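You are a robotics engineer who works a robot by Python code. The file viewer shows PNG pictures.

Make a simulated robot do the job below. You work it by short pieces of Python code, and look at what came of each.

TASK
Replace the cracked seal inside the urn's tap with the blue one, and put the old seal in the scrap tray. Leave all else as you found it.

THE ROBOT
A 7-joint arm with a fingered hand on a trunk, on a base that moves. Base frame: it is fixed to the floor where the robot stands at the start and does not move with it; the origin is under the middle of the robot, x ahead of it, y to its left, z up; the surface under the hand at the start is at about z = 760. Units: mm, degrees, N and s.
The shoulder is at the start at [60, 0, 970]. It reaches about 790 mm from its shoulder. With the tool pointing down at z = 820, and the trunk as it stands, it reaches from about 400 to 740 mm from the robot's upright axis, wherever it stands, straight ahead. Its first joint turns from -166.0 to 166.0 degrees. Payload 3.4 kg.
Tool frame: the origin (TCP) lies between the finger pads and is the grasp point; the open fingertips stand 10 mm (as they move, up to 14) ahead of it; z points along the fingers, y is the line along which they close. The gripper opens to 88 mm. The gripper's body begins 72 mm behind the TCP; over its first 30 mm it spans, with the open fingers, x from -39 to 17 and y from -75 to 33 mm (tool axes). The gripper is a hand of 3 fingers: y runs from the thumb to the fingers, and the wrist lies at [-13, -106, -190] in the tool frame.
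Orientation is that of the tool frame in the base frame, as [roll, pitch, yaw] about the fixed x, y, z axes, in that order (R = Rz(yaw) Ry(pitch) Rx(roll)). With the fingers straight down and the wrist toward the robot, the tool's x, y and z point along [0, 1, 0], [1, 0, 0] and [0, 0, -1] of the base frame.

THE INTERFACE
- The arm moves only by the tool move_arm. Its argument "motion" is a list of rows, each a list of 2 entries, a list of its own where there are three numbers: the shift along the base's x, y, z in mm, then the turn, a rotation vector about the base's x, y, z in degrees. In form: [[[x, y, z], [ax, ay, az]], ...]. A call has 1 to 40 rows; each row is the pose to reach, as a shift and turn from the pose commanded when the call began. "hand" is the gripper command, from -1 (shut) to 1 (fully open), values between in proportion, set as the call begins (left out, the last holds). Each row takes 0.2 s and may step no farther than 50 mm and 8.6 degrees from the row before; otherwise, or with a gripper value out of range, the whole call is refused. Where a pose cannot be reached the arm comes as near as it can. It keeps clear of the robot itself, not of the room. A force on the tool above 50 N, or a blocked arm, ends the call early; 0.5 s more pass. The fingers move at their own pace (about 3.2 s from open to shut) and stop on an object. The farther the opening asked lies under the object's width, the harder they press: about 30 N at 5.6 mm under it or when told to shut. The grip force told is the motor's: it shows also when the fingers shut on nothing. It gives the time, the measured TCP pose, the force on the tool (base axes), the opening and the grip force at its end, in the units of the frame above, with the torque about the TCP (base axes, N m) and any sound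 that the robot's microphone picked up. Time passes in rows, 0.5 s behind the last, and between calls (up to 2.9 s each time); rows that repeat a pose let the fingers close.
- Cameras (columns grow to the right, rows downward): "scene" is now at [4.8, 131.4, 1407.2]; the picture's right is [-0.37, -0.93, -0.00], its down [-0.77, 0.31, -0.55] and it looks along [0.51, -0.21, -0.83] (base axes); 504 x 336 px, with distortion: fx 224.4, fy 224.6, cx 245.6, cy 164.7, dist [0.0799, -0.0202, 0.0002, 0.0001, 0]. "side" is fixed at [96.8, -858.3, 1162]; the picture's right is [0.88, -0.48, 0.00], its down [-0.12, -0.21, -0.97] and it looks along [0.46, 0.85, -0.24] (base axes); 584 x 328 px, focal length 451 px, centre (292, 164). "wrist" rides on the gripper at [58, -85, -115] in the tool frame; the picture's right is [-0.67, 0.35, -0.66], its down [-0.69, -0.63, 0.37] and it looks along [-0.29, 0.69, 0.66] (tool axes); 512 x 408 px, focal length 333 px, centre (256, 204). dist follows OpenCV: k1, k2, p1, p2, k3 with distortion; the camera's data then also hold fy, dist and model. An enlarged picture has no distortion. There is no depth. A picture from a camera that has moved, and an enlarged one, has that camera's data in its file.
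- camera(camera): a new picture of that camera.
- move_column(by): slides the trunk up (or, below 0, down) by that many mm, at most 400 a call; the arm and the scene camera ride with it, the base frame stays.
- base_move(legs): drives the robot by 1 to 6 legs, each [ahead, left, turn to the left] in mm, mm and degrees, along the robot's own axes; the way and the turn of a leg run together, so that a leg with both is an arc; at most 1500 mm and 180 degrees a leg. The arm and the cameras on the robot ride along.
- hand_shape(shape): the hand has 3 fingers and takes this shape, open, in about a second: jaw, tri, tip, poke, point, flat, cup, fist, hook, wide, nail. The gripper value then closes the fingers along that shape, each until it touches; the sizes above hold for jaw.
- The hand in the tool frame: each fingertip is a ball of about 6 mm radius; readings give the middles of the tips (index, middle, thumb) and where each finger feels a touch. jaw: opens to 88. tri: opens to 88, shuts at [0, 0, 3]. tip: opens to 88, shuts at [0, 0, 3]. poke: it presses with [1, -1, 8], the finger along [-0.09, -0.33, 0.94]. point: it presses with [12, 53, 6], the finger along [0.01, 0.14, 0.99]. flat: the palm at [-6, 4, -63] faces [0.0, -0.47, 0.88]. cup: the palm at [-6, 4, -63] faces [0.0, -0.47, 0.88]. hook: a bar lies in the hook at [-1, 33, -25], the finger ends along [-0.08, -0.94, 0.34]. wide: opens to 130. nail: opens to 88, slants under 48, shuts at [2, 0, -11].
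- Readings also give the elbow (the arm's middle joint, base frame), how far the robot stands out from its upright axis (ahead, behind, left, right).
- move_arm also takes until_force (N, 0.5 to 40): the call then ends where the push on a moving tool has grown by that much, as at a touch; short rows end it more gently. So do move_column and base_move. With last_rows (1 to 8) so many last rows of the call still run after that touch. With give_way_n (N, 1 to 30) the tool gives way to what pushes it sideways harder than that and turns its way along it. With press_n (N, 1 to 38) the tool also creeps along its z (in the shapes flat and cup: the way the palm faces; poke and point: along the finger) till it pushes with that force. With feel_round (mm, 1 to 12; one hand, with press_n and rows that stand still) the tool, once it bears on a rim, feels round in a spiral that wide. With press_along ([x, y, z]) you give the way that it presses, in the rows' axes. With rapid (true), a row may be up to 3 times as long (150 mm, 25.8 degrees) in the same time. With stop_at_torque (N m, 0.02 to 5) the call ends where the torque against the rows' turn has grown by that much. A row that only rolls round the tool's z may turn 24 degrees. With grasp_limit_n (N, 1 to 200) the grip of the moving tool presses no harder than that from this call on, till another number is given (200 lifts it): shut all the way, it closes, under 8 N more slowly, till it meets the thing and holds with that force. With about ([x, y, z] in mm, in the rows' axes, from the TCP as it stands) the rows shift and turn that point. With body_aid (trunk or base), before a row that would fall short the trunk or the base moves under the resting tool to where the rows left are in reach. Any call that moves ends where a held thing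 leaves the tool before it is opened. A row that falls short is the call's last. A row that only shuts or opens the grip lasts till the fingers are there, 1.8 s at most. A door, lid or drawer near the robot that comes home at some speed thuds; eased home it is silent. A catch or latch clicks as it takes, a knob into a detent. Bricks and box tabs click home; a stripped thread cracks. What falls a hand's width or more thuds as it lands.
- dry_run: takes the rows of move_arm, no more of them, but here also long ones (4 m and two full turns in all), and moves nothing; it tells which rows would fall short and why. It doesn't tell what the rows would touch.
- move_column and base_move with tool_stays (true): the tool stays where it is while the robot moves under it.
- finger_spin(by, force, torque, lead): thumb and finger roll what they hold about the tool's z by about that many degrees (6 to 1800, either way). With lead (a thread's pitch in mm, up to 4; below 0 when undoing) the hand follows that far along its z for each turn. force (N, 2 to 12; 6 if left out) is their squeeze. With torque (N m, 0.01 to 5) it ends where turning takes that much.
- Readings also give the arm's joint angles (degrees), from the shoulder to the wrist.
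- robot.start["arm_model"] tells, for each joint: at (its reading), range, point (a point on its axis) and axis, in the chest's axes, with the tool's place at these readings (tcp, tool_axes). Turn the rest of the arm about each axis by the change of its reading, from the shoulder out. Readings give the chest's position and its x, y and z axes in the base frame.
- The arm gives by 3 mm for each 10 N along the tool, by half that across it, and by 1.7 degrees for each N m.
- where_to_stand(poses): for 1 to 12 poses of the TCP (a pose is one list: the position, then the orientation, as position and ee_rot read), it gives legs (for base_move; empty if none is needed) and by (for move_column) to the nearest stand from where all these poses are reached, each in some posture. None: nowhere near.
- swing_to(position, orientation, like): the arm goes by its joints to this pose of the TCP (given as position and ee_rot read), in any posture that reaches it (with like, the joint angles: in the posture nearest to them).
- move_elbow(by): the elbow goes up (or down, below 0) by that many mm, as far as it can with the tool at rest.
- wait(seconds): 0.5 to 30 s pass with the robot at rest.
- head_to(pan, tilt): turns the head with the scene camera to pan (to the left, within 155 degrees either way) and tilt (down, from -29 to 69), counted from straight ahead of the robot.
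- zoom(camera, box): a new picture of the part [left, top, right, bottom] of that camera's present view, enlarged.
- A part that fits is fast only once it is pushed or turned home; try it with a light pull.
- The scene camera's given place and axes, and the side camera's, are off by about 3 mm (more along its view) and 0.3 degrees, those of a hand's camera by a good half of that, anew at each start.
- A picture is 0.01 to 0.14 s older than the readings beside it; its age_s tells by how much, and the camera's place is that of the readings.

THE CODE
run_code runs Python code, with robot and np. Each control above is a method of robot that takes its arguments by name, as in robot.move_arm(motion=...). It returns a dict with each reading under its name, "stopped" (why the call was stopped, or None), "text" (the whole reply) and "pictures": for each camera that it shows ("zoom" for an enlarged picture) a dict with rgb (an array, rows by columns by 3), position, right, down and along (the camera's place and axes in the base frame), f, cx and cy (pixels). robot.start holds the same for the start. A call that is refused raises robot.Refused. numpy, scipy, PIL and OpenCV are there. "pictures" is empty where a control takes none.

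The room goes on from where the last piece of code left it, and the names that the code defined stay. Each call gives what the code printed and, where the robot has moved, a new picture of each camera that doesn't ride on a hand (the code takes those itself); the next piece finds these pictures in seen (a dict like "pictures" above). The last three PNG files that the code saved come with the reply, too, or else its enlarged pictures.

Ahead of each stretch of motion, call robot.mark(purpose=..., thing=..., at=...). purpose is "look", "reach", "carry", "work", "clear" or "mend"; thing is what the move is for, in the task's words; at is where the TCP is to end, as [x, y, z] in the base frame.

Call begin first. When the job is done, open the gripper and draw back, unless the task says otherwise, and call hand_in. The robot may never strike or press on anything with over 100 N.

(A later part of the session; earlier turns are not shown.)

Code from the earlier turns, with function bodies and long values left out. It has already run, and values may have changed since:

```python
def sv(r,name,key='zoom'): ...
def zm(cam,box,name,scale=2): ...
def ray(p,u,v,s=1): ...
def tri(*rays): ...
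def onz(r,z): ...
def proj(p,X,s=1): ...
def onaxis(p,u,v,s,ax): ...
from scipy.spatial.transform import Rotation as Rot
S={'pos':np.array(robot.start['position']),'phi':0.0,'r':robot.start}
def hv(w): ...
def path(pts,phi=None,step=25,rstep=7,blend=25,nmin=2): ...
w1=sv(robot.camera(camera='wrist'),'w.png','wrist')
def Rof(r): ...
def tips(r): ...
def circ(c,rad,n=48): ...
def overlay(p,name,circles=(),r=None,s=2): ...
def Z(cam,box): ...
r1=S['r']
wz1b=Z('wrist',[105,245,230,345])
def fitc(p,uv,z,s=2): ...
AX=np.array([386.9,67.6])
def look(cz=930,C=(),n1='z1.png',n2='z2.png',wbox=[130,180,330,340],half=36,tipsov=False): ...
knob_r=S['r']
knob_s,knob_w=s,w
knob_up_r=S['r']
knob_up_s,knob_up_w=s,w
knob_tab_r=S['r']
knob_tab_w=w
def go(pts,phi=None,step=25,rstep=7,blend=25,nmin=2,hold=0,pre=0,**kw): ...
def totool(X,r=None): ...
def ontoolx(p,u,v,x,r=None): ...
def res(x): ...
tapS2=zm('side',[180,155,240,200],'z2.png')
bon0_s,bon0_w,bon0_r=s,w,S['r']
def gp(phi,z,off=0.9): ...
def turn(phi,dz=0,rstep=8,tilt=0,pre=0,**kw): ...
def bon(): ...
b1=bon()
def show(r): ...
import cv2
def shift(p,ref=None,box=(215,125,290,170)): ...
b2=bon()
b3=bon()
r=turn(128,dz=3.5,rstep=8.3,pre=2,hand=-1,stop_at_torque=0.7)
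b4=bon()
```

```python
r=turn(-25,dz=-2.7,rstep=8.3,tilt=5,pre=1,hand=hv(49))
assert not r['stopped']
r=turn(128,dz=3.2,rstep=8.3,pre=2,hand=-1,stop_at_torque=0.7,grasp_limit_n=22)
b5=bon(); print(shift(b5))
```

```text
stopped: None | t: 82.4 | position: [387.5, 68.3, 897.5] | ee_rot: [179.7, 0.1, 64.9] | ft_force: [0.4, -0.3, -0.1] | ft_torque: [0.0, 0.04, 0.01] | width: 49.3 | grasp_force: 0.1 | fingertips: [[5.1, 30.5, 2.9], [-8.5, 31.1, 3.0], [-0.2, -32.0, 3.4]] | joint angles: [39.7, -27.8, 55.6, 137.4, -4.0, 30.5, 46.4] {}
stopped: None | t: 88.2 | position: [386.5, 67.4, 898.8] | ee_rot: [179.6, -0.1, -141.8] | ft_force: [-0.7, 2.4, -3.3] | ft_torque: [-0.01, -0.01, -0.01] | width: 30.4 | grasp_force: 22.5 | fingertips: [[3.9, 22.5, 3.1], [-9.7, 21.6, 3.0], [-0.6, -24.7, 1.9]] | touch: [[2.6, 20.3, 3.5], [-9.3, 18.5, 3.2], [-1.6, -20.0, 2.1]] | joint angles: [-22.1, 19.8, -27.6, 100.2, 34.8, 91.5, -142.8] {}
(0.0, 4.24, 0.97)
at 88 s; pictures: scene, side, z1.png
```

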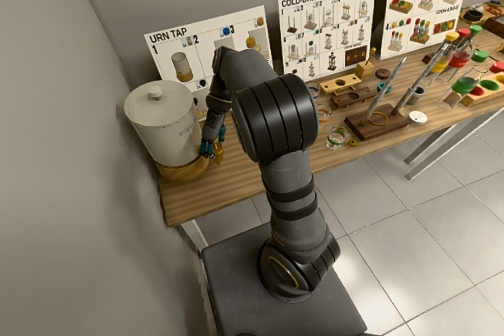

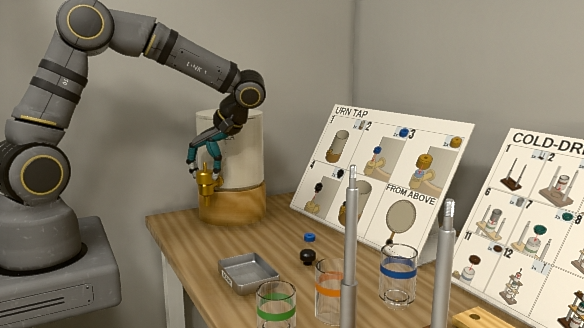

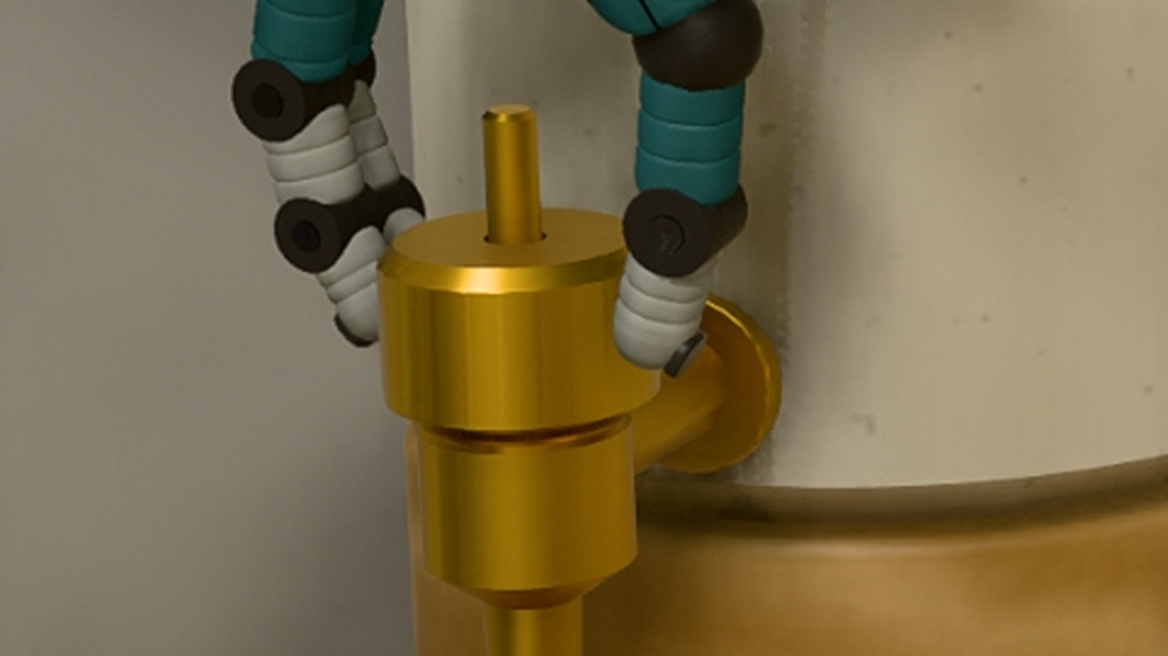

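```python
last=shift(b5)[1]; total=762
for i in range(2):
    r=turn(-25,dz=-2.5,rstep=8.3,tilt=5,pre=1,hand=hv(49))
    assert not r['stopped']
    r=turn(128,dz=3.4,rstep=8.3,pre=2,hand=-1,stop_at_torque=0.7); total+=153
    b=bon(); sh=shift(b); print(total,sh)
    d=sh[1]-last; last=sh[1]
    if r['stopped'] or 'heard' in r or abs(d-0.85)>0.25 or r['ft_force'][2]>-1.8: break
```

```text
stopped: None | t: 94.8 | position: [387.3, 68.1, 898.3] | ee_rot: [179.7, -0.1, 64.9] | ft_force: [-0.2, 0.0, -0.3] | ft_torque: [0.0, 0.03, -0.03] | width: 49.8 | grasp_force: 0.1 | fingertips: [[5.0, 30.8, 3.1], [-9.6, 31.1, 3.3], [0.3, -32.6, 3.2]] | joint angles: [39.8, -28.2, 55.4, 137.4, -3.2, 30.8, 45.8] {}
stopped: None | t: 100.6 | position: [386.6, 68.6, 900.4] | ee_rot: [179.6, 0.1, -142.0] | ft_force: [1.3, 3.9, -4.1] | ft_torque: [0.04, 0.0, -0.05] | width: 30.1 | grasp_force: 21.9 | fingertips: [[4.8, 23.4, 2.7], [-8.3, 22.8, 4.2], [-0.3, -24.3, 1.3]] | touch: [[5.0, 19.7, 3.2], [-8.5, 19.3, 3.8], [-0.2, -19.8, 2.3]] | joint angles: [-21.8, 19.5, -27.3, 100.2, 34.6, 91.5, -142.5] {}
915 (-0.07, 5.09, 0.97)
stopped: None | t: 107.6 | position: [387.0, 69.1, 900.1] | ee_rot: [-180.0, -0.2, 64.9] | ft_force: [-1.0, -0.1, -0.9] | ft_torque: [0.0, 0.0, 0.03] | width: 49.2 | grasp_force: 0.1 | fingertips: [[4.9, 30.3, 2.4], [-10.4, 31.5, 3.5], [0.1, -30.4, 3.4]] | joint angles: [38.8, -27.4, 54.6, 137.1, -4.4, 31.3, 46.6] {}
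stopped: None | t: 113.4 | position: [387.4, 68.4, 901.9] | ee_rot: [179.8, 0.2, -142.2] | ft_force: [-1.2, 2.5, -5.5] | ft_torque: [0.0, 0.04, -0.01] | width: 29.0 | grasp_force: 21.8 | fingertips: [[6.3, 22.8, 3.2], [-9.4, 22.0, 2.9], [1.2, -22.9, 2.0]] | touch: [[5.8, 20.1, 2.2], [-7.3, 19.4, 2.6], [0.8, -20.5, 1.7]] | joint angles: [-22.8, 19.5, -28.4, 100.2, 34.9, 91.5, -142.6] {}
1068 (-0.15, 5.93, 0.97)
at 113 s; pictures: scene, side, z1.png
```

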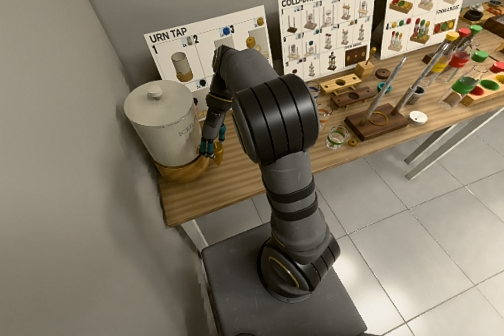

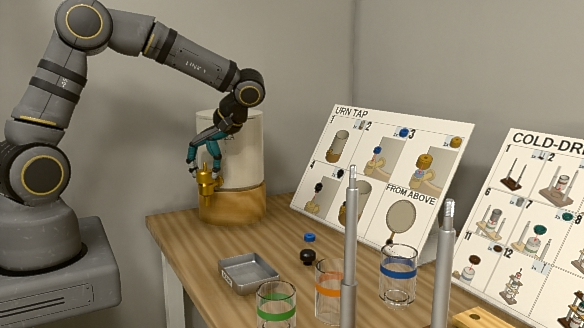

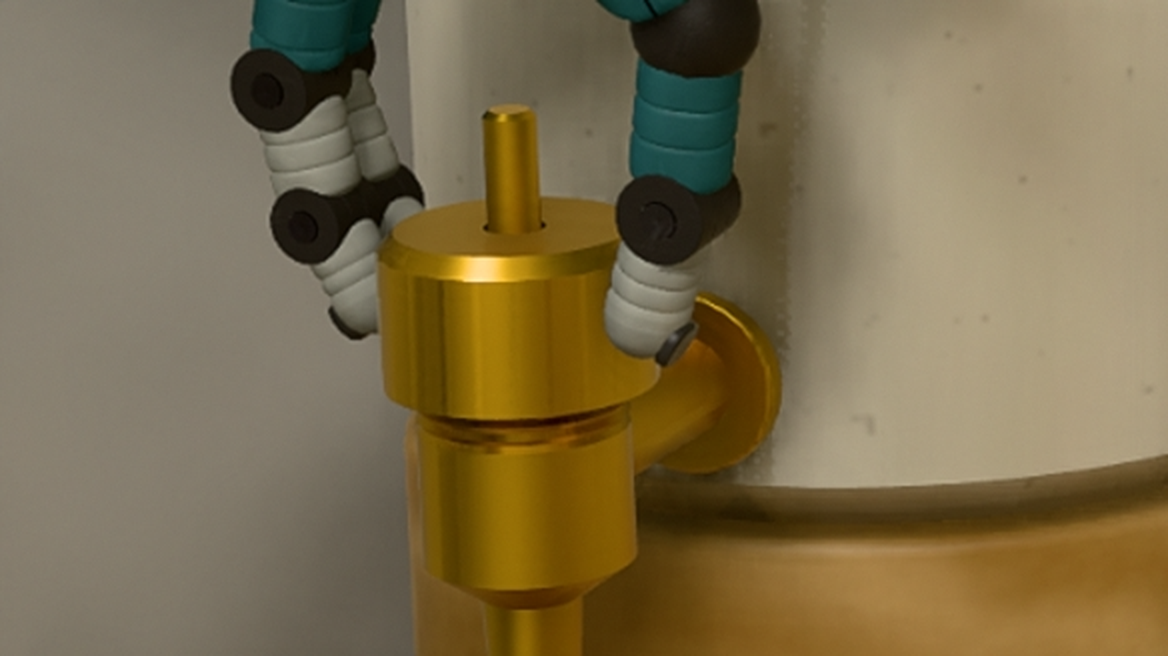

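```python
for i in range(3):
    r=turn(-25,dz=-2.7,rstep=8.3,tilt=5,pre=1,hand=hv(49))
    assert not r['stopped']
    r=turn(128,dz=3.4,rstep=8.3,pre=2,hand=-1,stop_at_torque=0.7); total+=153
    b=bon(); sh=shift(b); print(total,sh)
    d=sh[1]-last; last=sh[1]
    if r['stopped'] or 'heard' in r or abs(d-0.85)>0.25 or r['ft_force'][2]>-1.8: break
```

```text
stopped: stopped in row 22: the arm was blocked (arm near the robot's body); the commanded pose is now the measured one | t: 119.9 | position: [386.5, 68.9, 898.7] | ee_rot: [178.9, 0.2, 74.0] | ft_force: [-0.6, -0.3, 0.5] | ft_torque: [0.04, 0.0, -0.01] | width: 49.7 | grasp_force: 0.0 | fingertips: [[5.2, 30.1, 2.7], [-10.0, 31.6, 2.7], [0.6, -32.7, 3.1]] | joint angles: [32.8, -27.0, 47.0, 139.9, -0.3, 26.0, 32.9] {'stops so far': 1, 'stopped in row 22': "the arm was blocked (arm near the robot's body); the commanded pose is now the measured one"}
Traceback (most recent call last):
  File "code26", line 4, in <module>
    assert not r['stopped']
           ^^^^^^^^^^^^^^^^
AssertionError
at 120 s; pictures: scene, side
```

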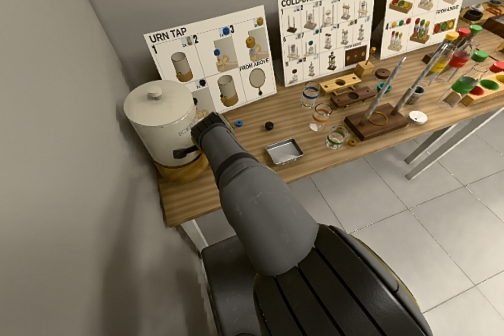

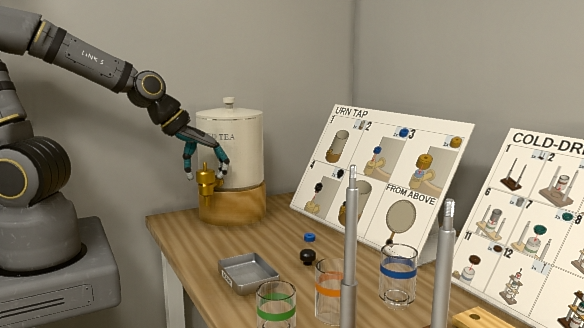

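```python
robot.mark(purpose='mend',thing="brass bonnet of the urn's tap",at=[386.5,68.9,899])
r=robot.base_move(legs=[[-60,0,0]],tool_stays=True); show(r); print(r['text'])
s,w=look(905,C=[((*AX,905+5.93),17.8),((*AX,929),3)],tipsov=True)
```

```text
stopped: None | t: 121.8 | position: [387.0, 68.9, 898.9] | ee_rot: [178.9, 0.2, 74.1] | ft_force: [-0.4, -0.9, 0.6] | ft_torque: [-0.01, -0.01, 0.0] | width: 49.7 | grasp_force: 0.0 | fingertips: [[5.2, 30.1, 2.7], [-10.0, 31.6, 2.7], [0.6, -32.7, 3.1]] | joint angles: [55.9, -13.8, 68.1, 127.8, -14.5, 24.9, 42.7] {'stops so far': 1}
t: 121.8
position: [387.0, 68.9, 898.9]
ee_rot: [178.9, 0.2, 74.1]
ft_force: [-0.4, -0.9, 0.6]
ft_torque: [-0.01, -0.01, 0.0]
width: 49.7
grasp_force: 0.0
shape: jaw
fingertips: [[5.2, 30.1, 2.7], [-10.0, 31.6, 2.7], [0.6, -32.7, 3.1]]
joint angles: [55.9, -13.8, 68.1, 127.8, -14.5, 24.9, 42.7]
elbow: [-1.1, 58.9, 1223.5]
trunk travel left (down, up): [-440.0, 150.0]
robot x, y, heading: [-59.3, -1.0, -0.0]
stands out: [502.0, 259.0, 239.0, 237.0]
chest position: [-60.0, 1.2, 966.6]
chest axes: [[1.0, 0.0, 0.0003], [0.0, 1.0, -0.0007], [-0.0003, 0.0007, 1.0]]
head pan, tilt: [-21.9, 56.6]
stops so far: 1
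at 122 s; pictures: scene, side, z1.png, z2.png
```

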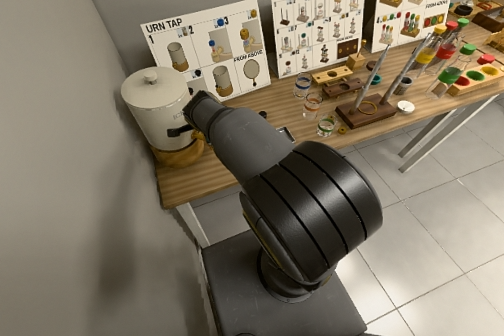

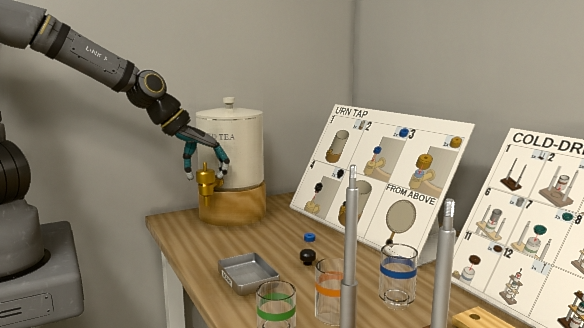

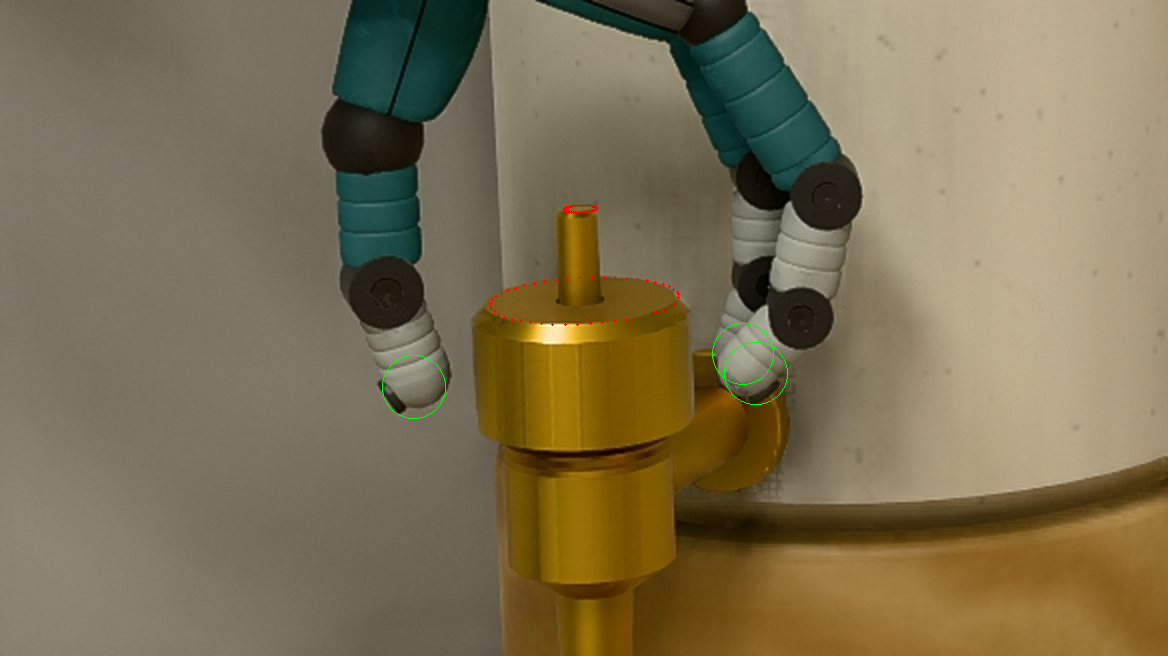

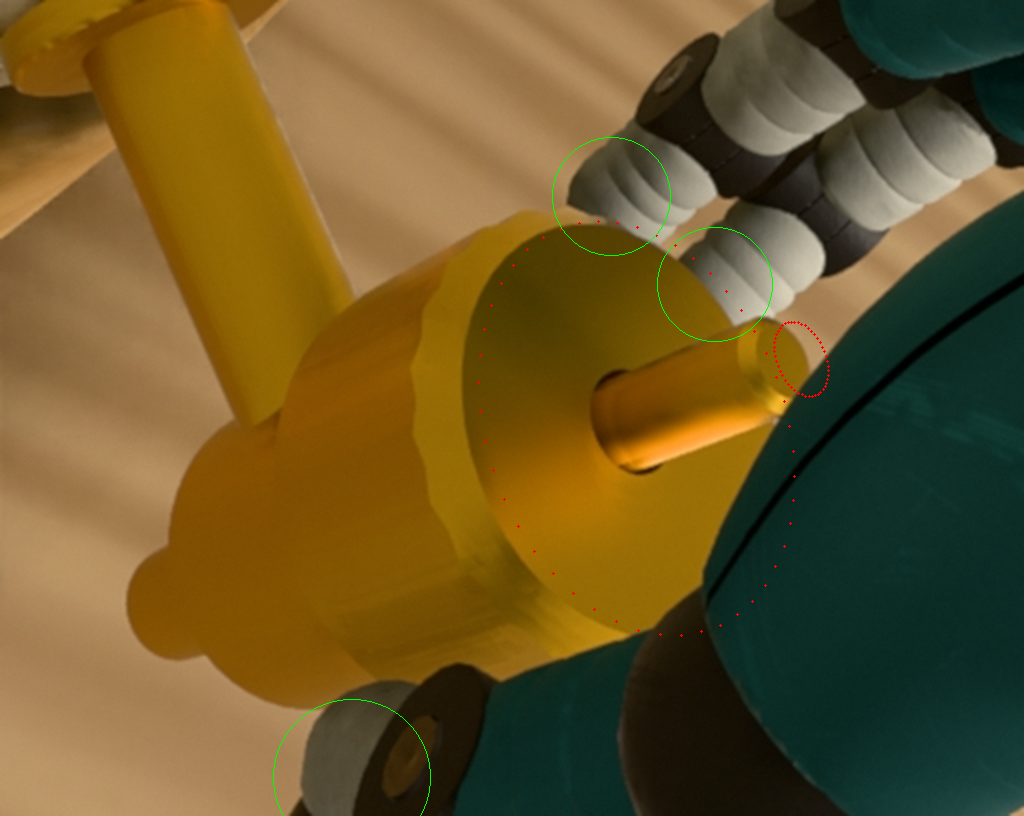

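```python
r=robot.camera(camera='wrist'); print(r['text']); print({k:v for k,v in r['pictures']['wrist'].items() if k!='rgb'})
def camR(p): return np.c_[p['right'],p['down'],p['along']]
# hand camera in the tool frame, from a resting pair
cam_t=totool(knob_w['position'],knob_r); cam_R=Rof(knob_r).T@camR(knob_w); print(cam_t)
def tcp_from(p):
    R=Rot.from_matrix(camR(p)@cam_R.T); return p['position']-R.apply(cam_t),R.as_euler('xyz',degrees=True)
print(tcp_from(w),tcp_from(r['pictures']['wrist']))
s,w=look(905,C=[((*AX,905+5.93),17.8),((*AX,929),3)],tipsov=True)
```

```text
taken
{'position': array([ 320.2,  147.7, 1013.6]), 'right': array([ 0.14, -0.74,  0.66]), 'down': array([-0.79, -0.49, -0.38]), 'along': array([ 0.6 , -0.47, -0.65]), 'f': 333.0, 'cx': 256.0, 'cy': 204.0, 'age_s': 0.07}
[  58.97  -85.43 -116.55]
(array([388.13,  66.84, 898.68]), array([179.01,   0.13,  74.14])) (array([388.13,  66.84, 898.68]), array([179.01,   0.13,  74.14]))
at 122 s; pictures: z1.png, z2.png
```

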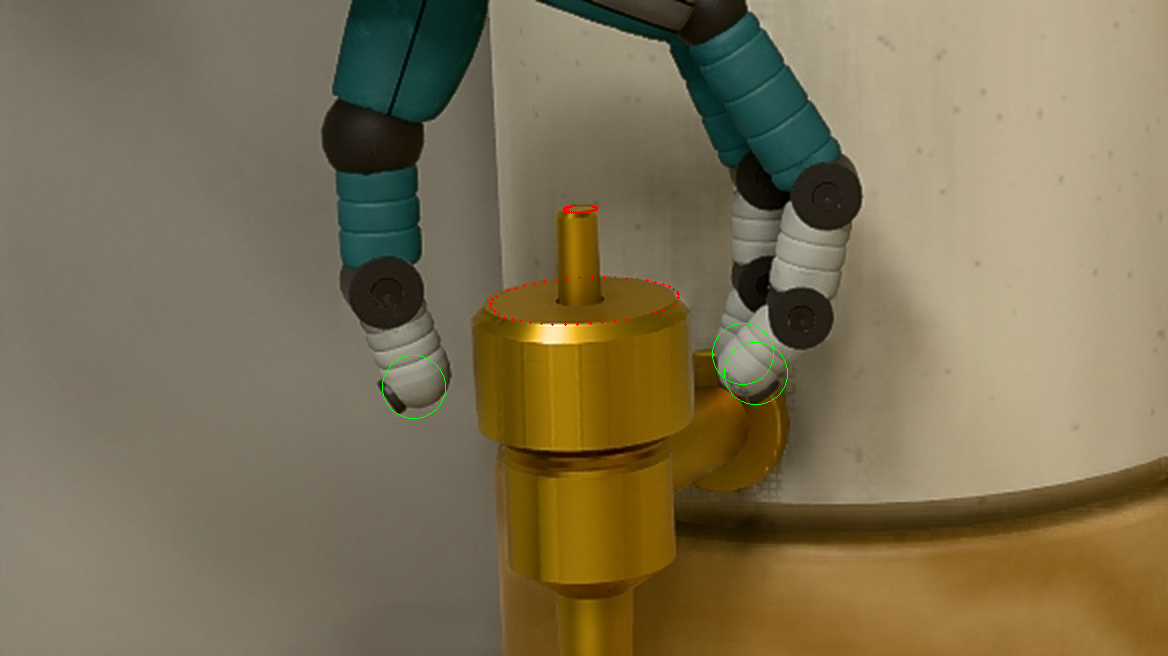

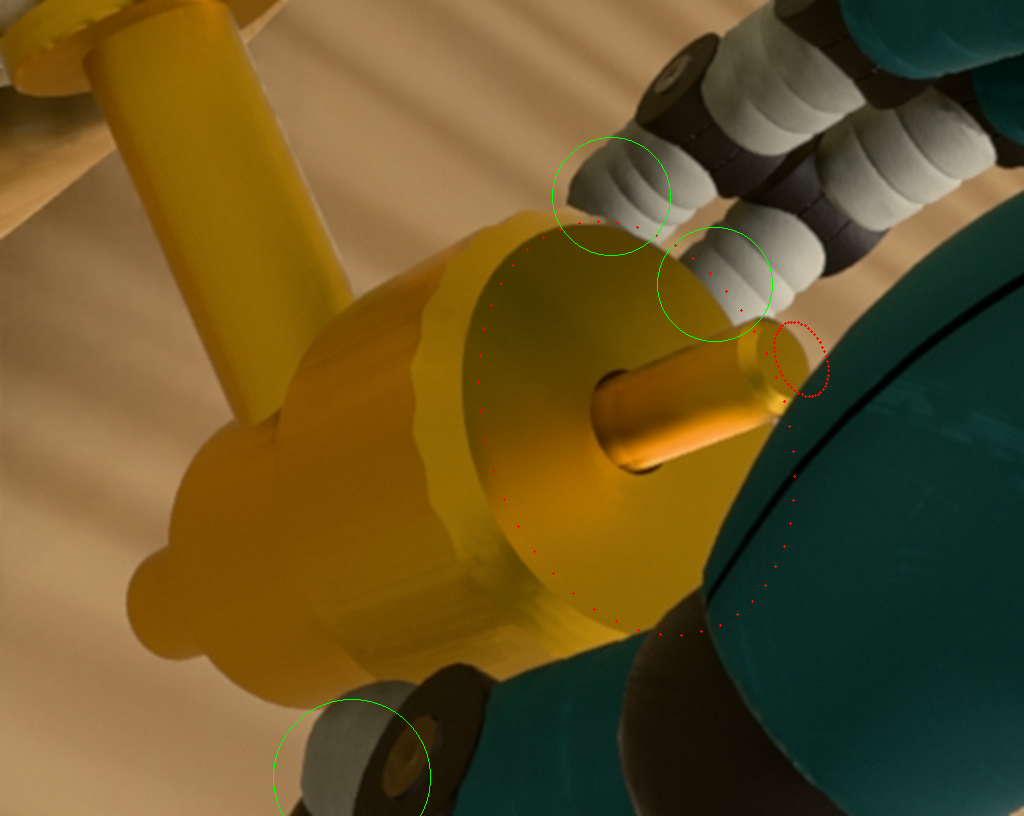

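```python
pairs=[(w1,r1),(knob_w,knob_r),(knob_up_w,knob_up_r),(knob_tab_w,knob_tab_r),(bon0_w,bon0_r),(w,S['r'])]
ts=np.array([totool(p['position'],r) for p,r in pairs]); print(ts,ts.mean(0))
Rs=Rot.from_matrix([Rof(r).T@camR(p) for p,r in pairs]); cam_R=Rs.mean().as_matrix(); print((Rs*Rs.mean().inv()).as_rotvec(degrees=True)); print(cam_R.T)
cam_t=np.clip(ts.mean(0),np.array([58,-85,-115])-.3,np.array([58,-85,-115])+.3)
def wcam(p,pos=None,rot=None):
    pos=S['pos'] if pos is None else np.array(pos,float); rot=[180,0,90+S['phi']] if rot is None else rot
    R=Rot.from_euler('xyz',rot,degrees=True).as_matrix(); q=dict(p); M=R@cam_R
    q.update(position=pos+R@cam_t,right=M[:,0],down=M[:,1],along=M[:,2]); return q
print('knob hover',fitc(wcam(wz1b,[388,67.3,972],[179.9,0,70]),[(750,117),(934,340),(775,526),(587,300),(880,185),(895,460)],939))
print('knob up',onz(ray(wcam(knob_up_w,[386.5,68.6,964.1],[179.9,0,70]),355,532,2),929),fitc(wcam(knob_up_w,[386.5,68.6,964.1],[179.9,0,70]),[(90,575),(230,418),(235,743),(374,600)],905))
print('bon0',fitc(wcam(bon0_w,[387,68.7,894.5],[180,-.1,64.9]),[(595,227),(472,385),(500,517),(600,624),(700,275)],905))
print('now',fitc(wcam(w,[387,68.7,899],[178.9,.2,74.1]),[(580,223),(462,380),(495,520),(590,622),(700,280)],910.93), onz(ray(wcam(w,[387,68.7,899],[178.9,.2,74.1]),781,358,2),929))
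print(S['pos'],S['phi'])
```

```text
[[  58.26  -83.58 -114.55]
 [  58.97  -85.43 -116.55]
 [  57.6   -84.51 -115.85]
 [  58.17  -84.4  -115.45]
 [  59.42  -83.39 -115.4 ]
 [  57.08  -83.61 -116.53]] [  58.25  -84.15 -115.72]
[[-0.05 -0.06  0.01]
 [-0.03  0.01  0.01]
 [-0.05 -0.02  0.02]
 [ 0.06 -0.01 -0.06]
 [-0.02 -0.01  0.06]
 [ 0.08  0.09 -0.04]]
[[-0.67  0.35 -0.66]
 [-0.69 -0.63  0.37]
 [-0.29  0.69  0.66]]
knob hover (array([386.94,  68.37]), np.float64(12.81), array([ 0.01,  0.01,  0.08, -0.03,  0.02, -0.08]))
knob up [386.    68.25 929.  ] (array([386.27,  68.08]), np.float64(17.8), array([-0.1 ,  0.08,  0.1 , -0.09]))
bon0 (array([385.91,  68.99]), np.float64(17.62), array([ 0.14, -0.14,  0.07,  0.02, -0.09]))
now (array([384.61,  70.91]), np.float64(17.57), array([ 0.08, -0.08,  0.02,  0.02, -0.05])) [384.51  71.7  929.  ]
[387.15  68.47 900.66] -16.0
at 122 s; pictures: none, as the robot has not moved
```

```python
AX=np.array([386.6,68.0])
def goR(pos,phi,rot0,n=3,**kw):
    R=(Rot.from_euler('xyz',[180,0,90+phi],degrees=True)*Rot.from_euler('xyz',rot0,degrees=True).inv()).as_rotvec(degrees=True)
    d=np.array(pos)-S['pos']; t=np.arange(1,n+1)/n; e=3*t*t-2*t**3
    r=robot.move_arm(motion=[[list(map(float,d*k)),list(map(float,R*k))] for k in e],**kw)
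    S['pos']=np.array(pos,float); S['phi']=phi; show(r); return r
S['pos']=np.array([387.7,68.0,900.5])
robot.mark(purpose='work',thing="brass bonnet of the urn's tap",at=[386.6,68,904])
r=goR(gp(-25,901),-25,[178.9,0.2,74.1]); assert not r['stopped']
r=turn(128,dz=3.4,rstep=8.3,pre=2,hand=-1,stop_at_torque=0.7); total+=153
b=bon(); sh=shift(b); print(total,sh); last=sh[1]
```

```text
stopped: None | t: 123.0 | position: [386.3, 69.1, 900.0] | ee_rot: [179.9, 0.2, 65.1] | ft_force: [0.4, 0.3, 0.8] | ft_torque: [0.0, -0.01, 0.03] | width: 49.7 | grasp_force: 0.1 | fingertips: [[5.2, 30.1, 2.7], [-10.0, 31.6, 2.7], [0.6, -32.7, 3.1]] | joint angles: [65.0, -16.3, 78.3, 125.0, -15.3, 30.7, 53.0] {'stops so far': 1}
stopped: None | t: 128.8 | position: [386.4, 67.3, 903.7] | ee_rot: [180.0, 0.0, -142.0] | ft_force: [1.1, 2.2, -1.7] | ft_torque: [0.0, 0.0, -0.02] | width: 28.9 | grasp_force: 22.1 | fingertips: [[5.6, 22.7, 2.8], [-10.5, 22.5, 4.4], [1.1, -23.9, 2.2]] | touch: [[5.4, 19.0, 2.8], [-7.8, 19.7, 4.0], [0.2, -20.0, 1.9]] | joint angles: [17.0, 31.5, 22.0, 81.6, 18.7, 90.8, -127.3] {'stops so far': 1}
1221 (-1.04, 10.17, 0.83)
at 129 s; pictures: scene, side, z1.png
```

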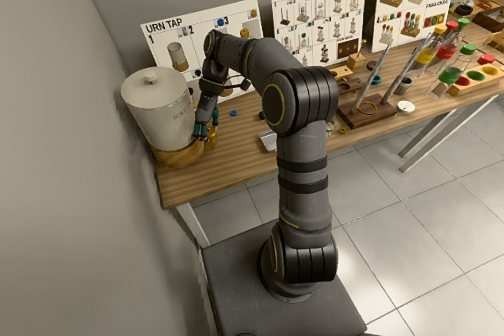

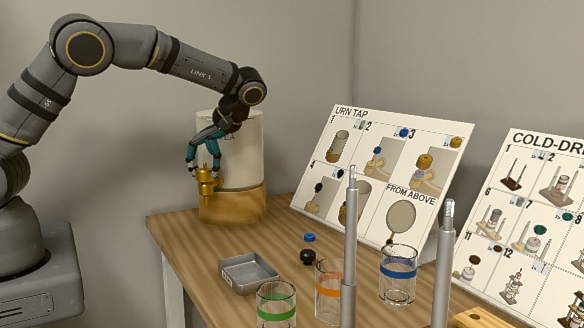

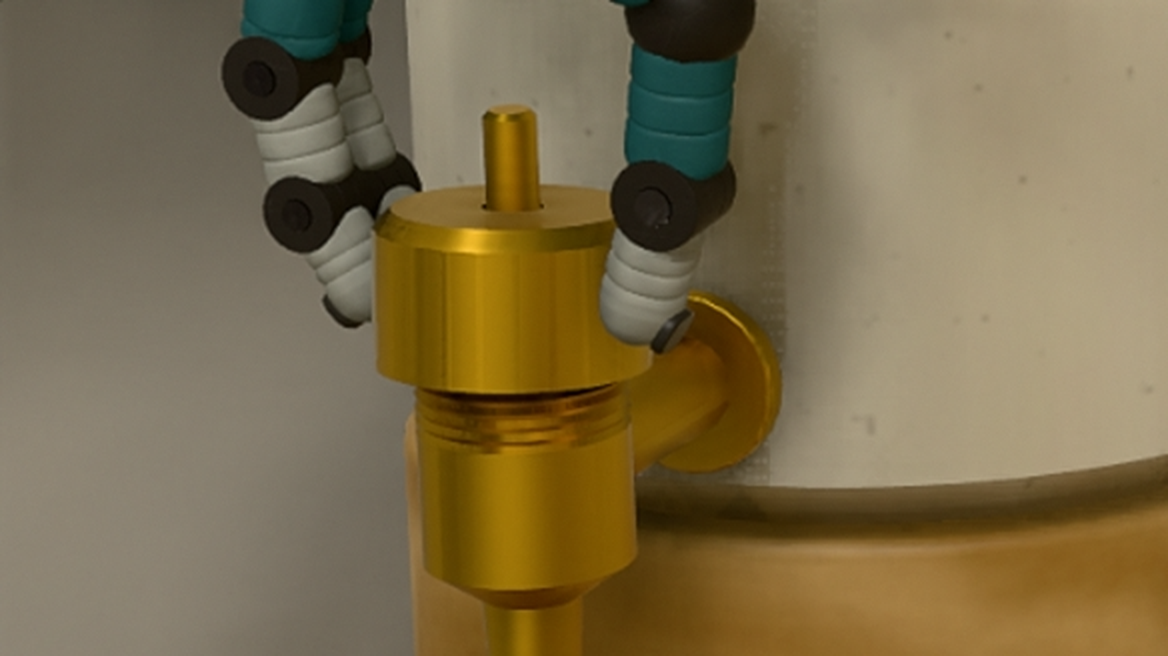

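```python
robot.mark(purpose='carry',thing="brass bonnet of the urn's tap",at=[485,-90,775])
r=go([S['pos']+[0.4,0.7,4],S['pos']+[0.4,0.7,52]],step=7,until_force=10,blend=2)
s,w=look(920,wbox=[90,180,330,370],half=40)
```

```text
stopped: None | t: 131.8 | position: [387.0, 68.2, 954.8] | ee_rot: [-179.9, 0.0, -142.0] | ft_force: [1.1, -0.6, -0.9] | ft_torque: [0.01, 0.0, 0.03] | width: 29.2 | grasp_force: 22.4 | fingertips: [[5.6, 22.7, 2.8], [-10.1, 21.0, 2.5], [0.5, -23.4, 1.4]] | touch: [[4.9, 19.2, 3.0], [-7.7, 18.3, 2.8], [-0.2, -19.8, 2.4]] | joint angles: [16.8, 29.1, 22.8, 75.2, 19.7, 98.4, -123.5] {'stops so far': 1}
at 132 s; pictures: scene, side, z1.png, z2.png
```

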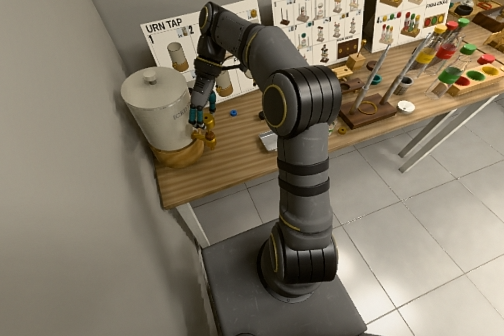

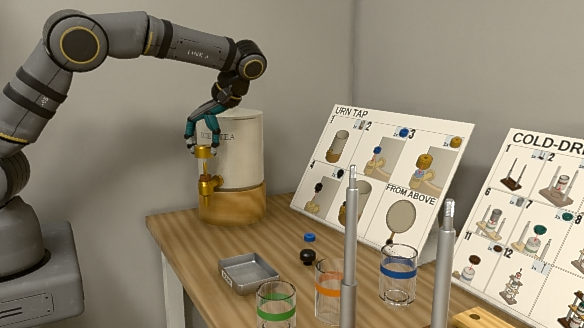

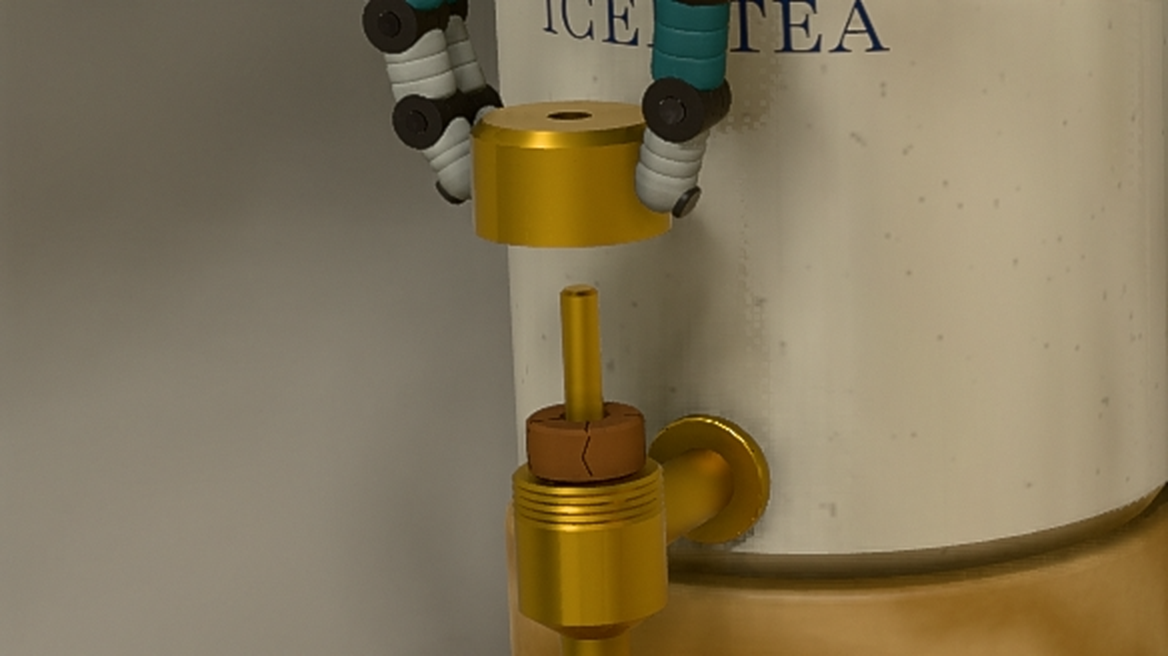

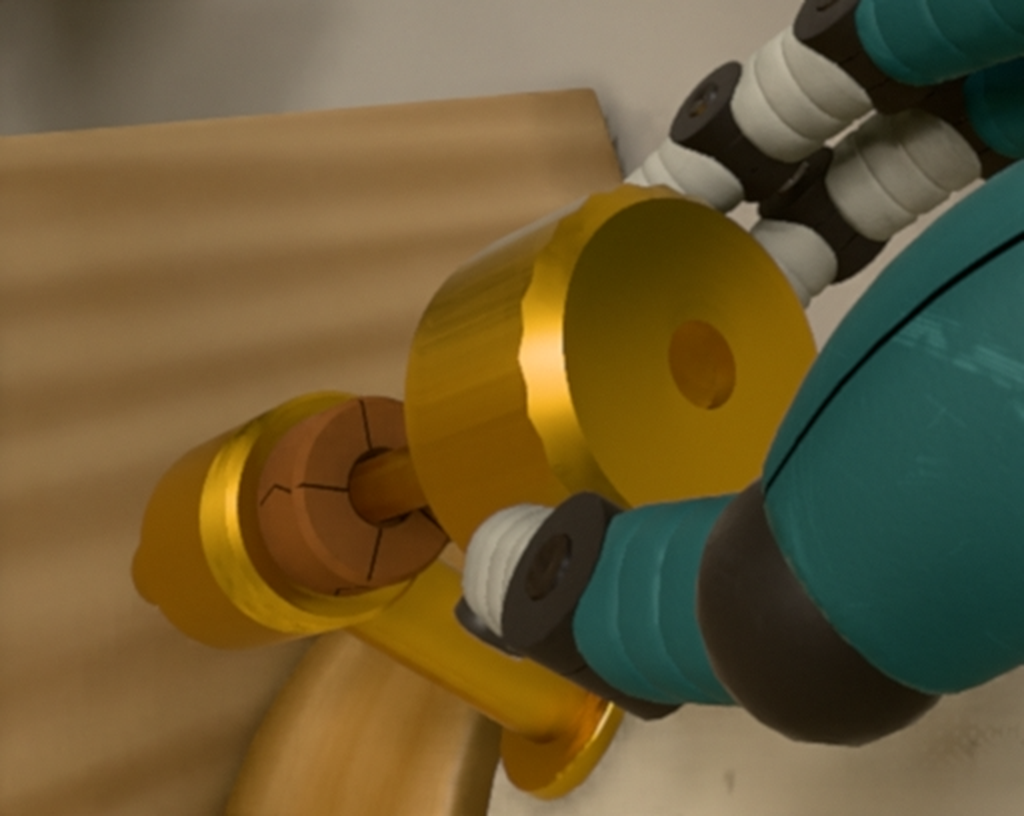

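```python
bup_s,bup_w,bup_pos=s,w,S['pos'].copy()
print('seal',[onaxis(s,u,v,2,AX) for u,v in [(585,412),(526,420),(645,417),(528,468),(646,465),(512,474),(662,470),(570,116),(476,234),(671,229)]])
r=go([[425,-40,958],[485,-90,880],[485,-90,786]],phi=-20,step=30,rstep=8.3,blend=50)
assert not r['stopped']
r=go([[485,-90,771]],step=2.5,until_force=2.5)
s,w=look(780)
```

```text
seal [(np.float64(-0.3738481132285646), np.float64(901.7249191456328)), (np.float64(-12.788305403245047), np.float64(900.6189150638074)), (np.float64(12.181269256022247), np.float64(899.9459965789697)), (np.float64(-12.883803486519287), np.float64(889.9878926644791)), (np.float64(11.938979849321944), np.float64(889.2721111074866)), (np.float64(-16.291695169319247), np.float64(888.8456325601487)), (np.float64(15.273400404618002), np.float64(887.9692719731975)), (np.float64(-0.5389848008671094), np.float64(966.2293502503303)), (np.float64(-21.130910674321374), np.float64(941.6959060465248)), (np.float64(19.36676523975372), np.float64(940.9520307232793))]
stopped: None | t: 138.1 | position: [486.1, -88.7, 786.0] | ee_rot: [179.9, 0.0, 69.9] | ft_force: [0.6, -0.2, -1.4] | ft_torque: [-0.02, 0.01, 0.01] | width: 30.0 | grasp_force: 21.6 | fingertips: [[4.4, 22.8, 2.9], [-8.8, 21.6, 3.4], [0.5, -23.4, 1.4]] | touch: [[3.2, 18.8, 3.2], [-7.7, 18.5, 2.8], [-2.0, -19.8, 2.1]] | joint angles: [-12.5, 30.2, -25.7, 109.8, 34.6, 7.3, -18.8] {'stops so far': 1}
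stopped: stopped in row 9: the force on the tool changed by as much as was asked; the commanded pose now lies on the row's line, as far along as the tool got | t: 140.4 | position: [484.9, -89.2, 774.8] | ee_rot: [179.9, -0.1, 69.9] | ft_force: [0.3, 0.5, -1.9] | ft_torque: [0.0, -0.02, 0.0] | width: 30.0 | grasp_force: 22.4 | fingertips: [[4.4, 22.8, 2.9], [-8.8, 21.6, 3.4], [0.9, -23.9, 1.5]] | touch: [[3.7, 20.6, 3.2], [-7.5, 19.1, 3.1], [0.9, -19.8, 1.7]] | joint angles: [-9.7, 31.3, -22.4, 110.0, 35.1, 5.2, -19.8] {'stops so far': 1, 'stopped in row 9': "the force on the tool changed by as much as was asked; the commanded pose now lies on the row's line, as far along as the tool got"}
at 140 s; pictures: scene, side, z1.png, z2.png
```

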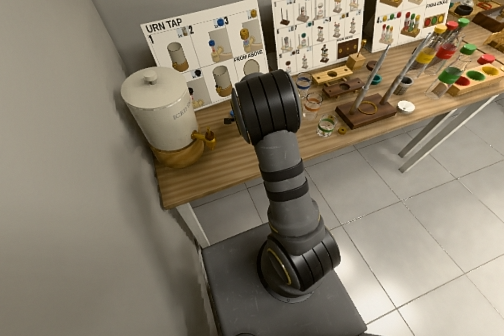

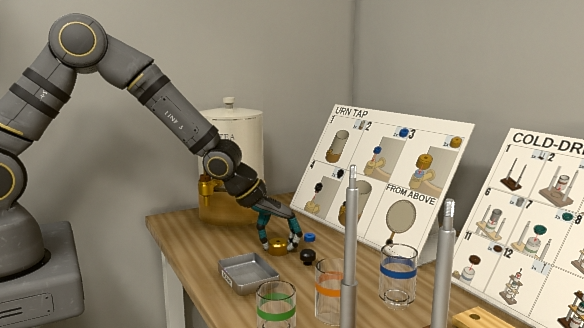

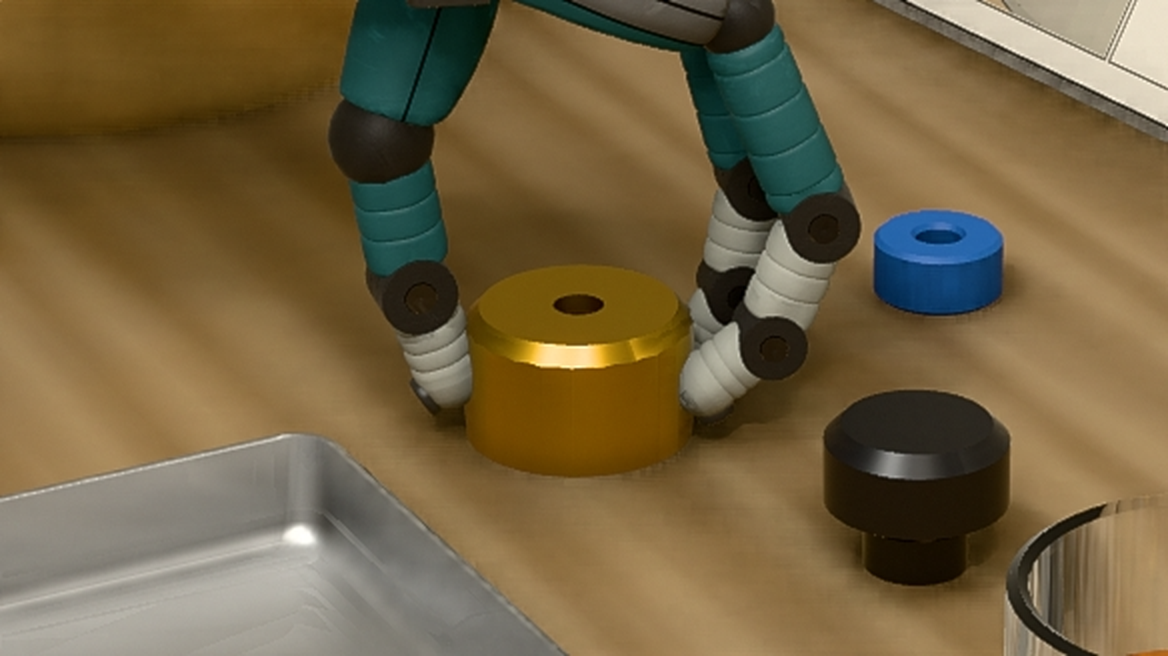

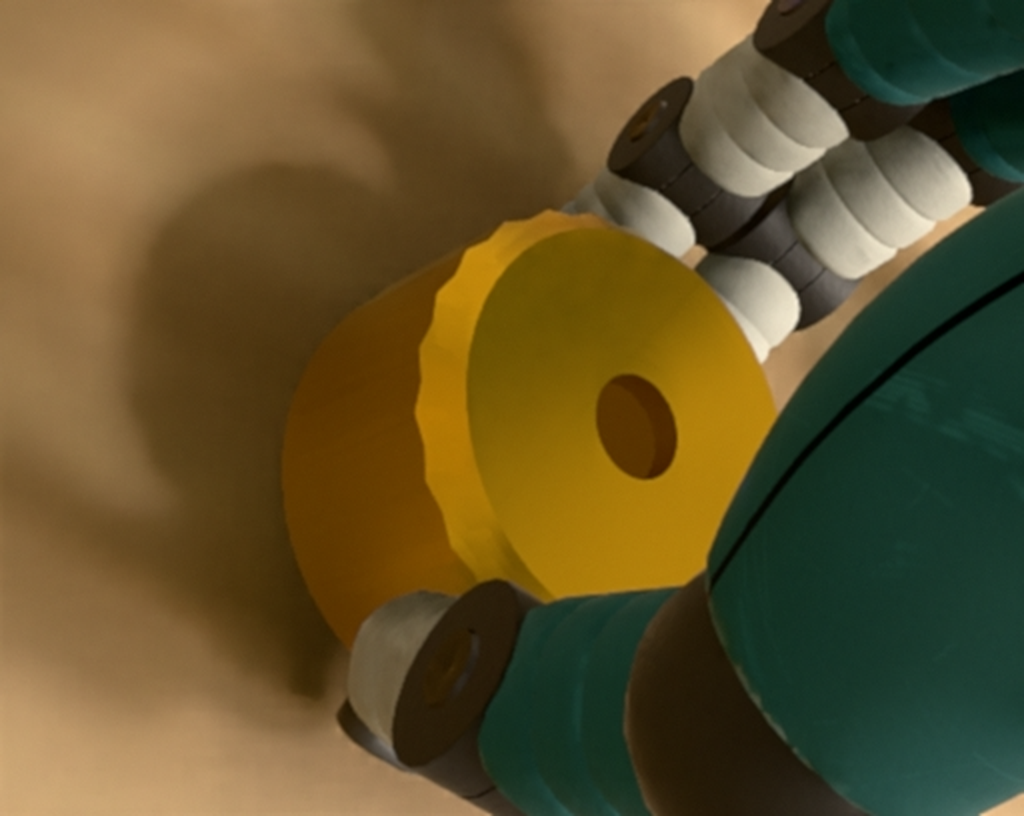

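```python
btab_s,btab_w=s,w
r=go([S['pos']+[0,0,-0.8]],nmin=1,hold=3,hand=hv(52))
btab_pos=S['pos'].copy()
btab_s2,btab_w2=look(780,n1='a1.png',n2='z3.png')
robot.mark(purpose='reach',thing="cracked seal",at=[386.9,68.8,900])
r=go([[485,-90,880],[440,-20,960],gp(-20,962),gp(-20,925)],step=38,blend=45)
assert not r['stopped']
r=go([gp(-20,899.8)],step=13,hand=hv(38))
s,w=look(900)
```

```text
stopped: None | t: 142.2 | position: [484.5, -89.2, 772.3] | ee_rot: [179.9, 0.0, 69.9] | ft_force: [-0.3, 0.3, 0.4] | mean force: [-0.27, -0.06, -0.04] | ft_torque: [-0.02, -0.01, 0.0] | width: 52.0 | grasp_force: 0.1 | fingertips: [[4.9, 32.2, 3.5], [-10.1, 32.2, 2.9], [0.4, -33.6, 1.9]] | joint angles: [-9.3, 31.4, -21.9, 110.1, 35.1, 4.9, -20.0] {'stops so far': 1}
stopped: None | t: 145.5 | position: [385.8, 68.8, 924.0] | ee_rot: [-179.9, -0.2, 69.9] | ft_force: [0.3, -0.7, 0.4] | ft_torque: [-0.03, -0.02, 0.01] | width: 52.0 | grasp_force: 0.1 | fingertips: [[4.9, 32.2, 3.5], [-10.1, 32.2, 2.9], [0.4, -33.6, 1.9]] | joint angles: [-72.4, -9.8, -51.0, 123.9, -48.3, 42.2, 71.2] {'stops so far': 1}
stopped: None | t: 146.7 | position: [386.2, 69.0, 898.2] | ee_rot: [-179.9, -0.2, 69.9] | ft_force: [0.6, -0.9, 0.1] | ft_torque: [-0.03, -0.02, 0.01] | width: 37.5 | grasp_force: 0.1 | fingertips: [[5.6, 24.9, 2.7], [-9.4, 24.5, 2.4], [0.0, -23.9, 2.2]] | joint angles: [-71.5, -5.9, -51.6, 126.5, -48.7, 36.7, 73.9] {'stops so far': 1}
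at 147 s; pictures: scene, side, z3.png, z1.png, z2.png
```

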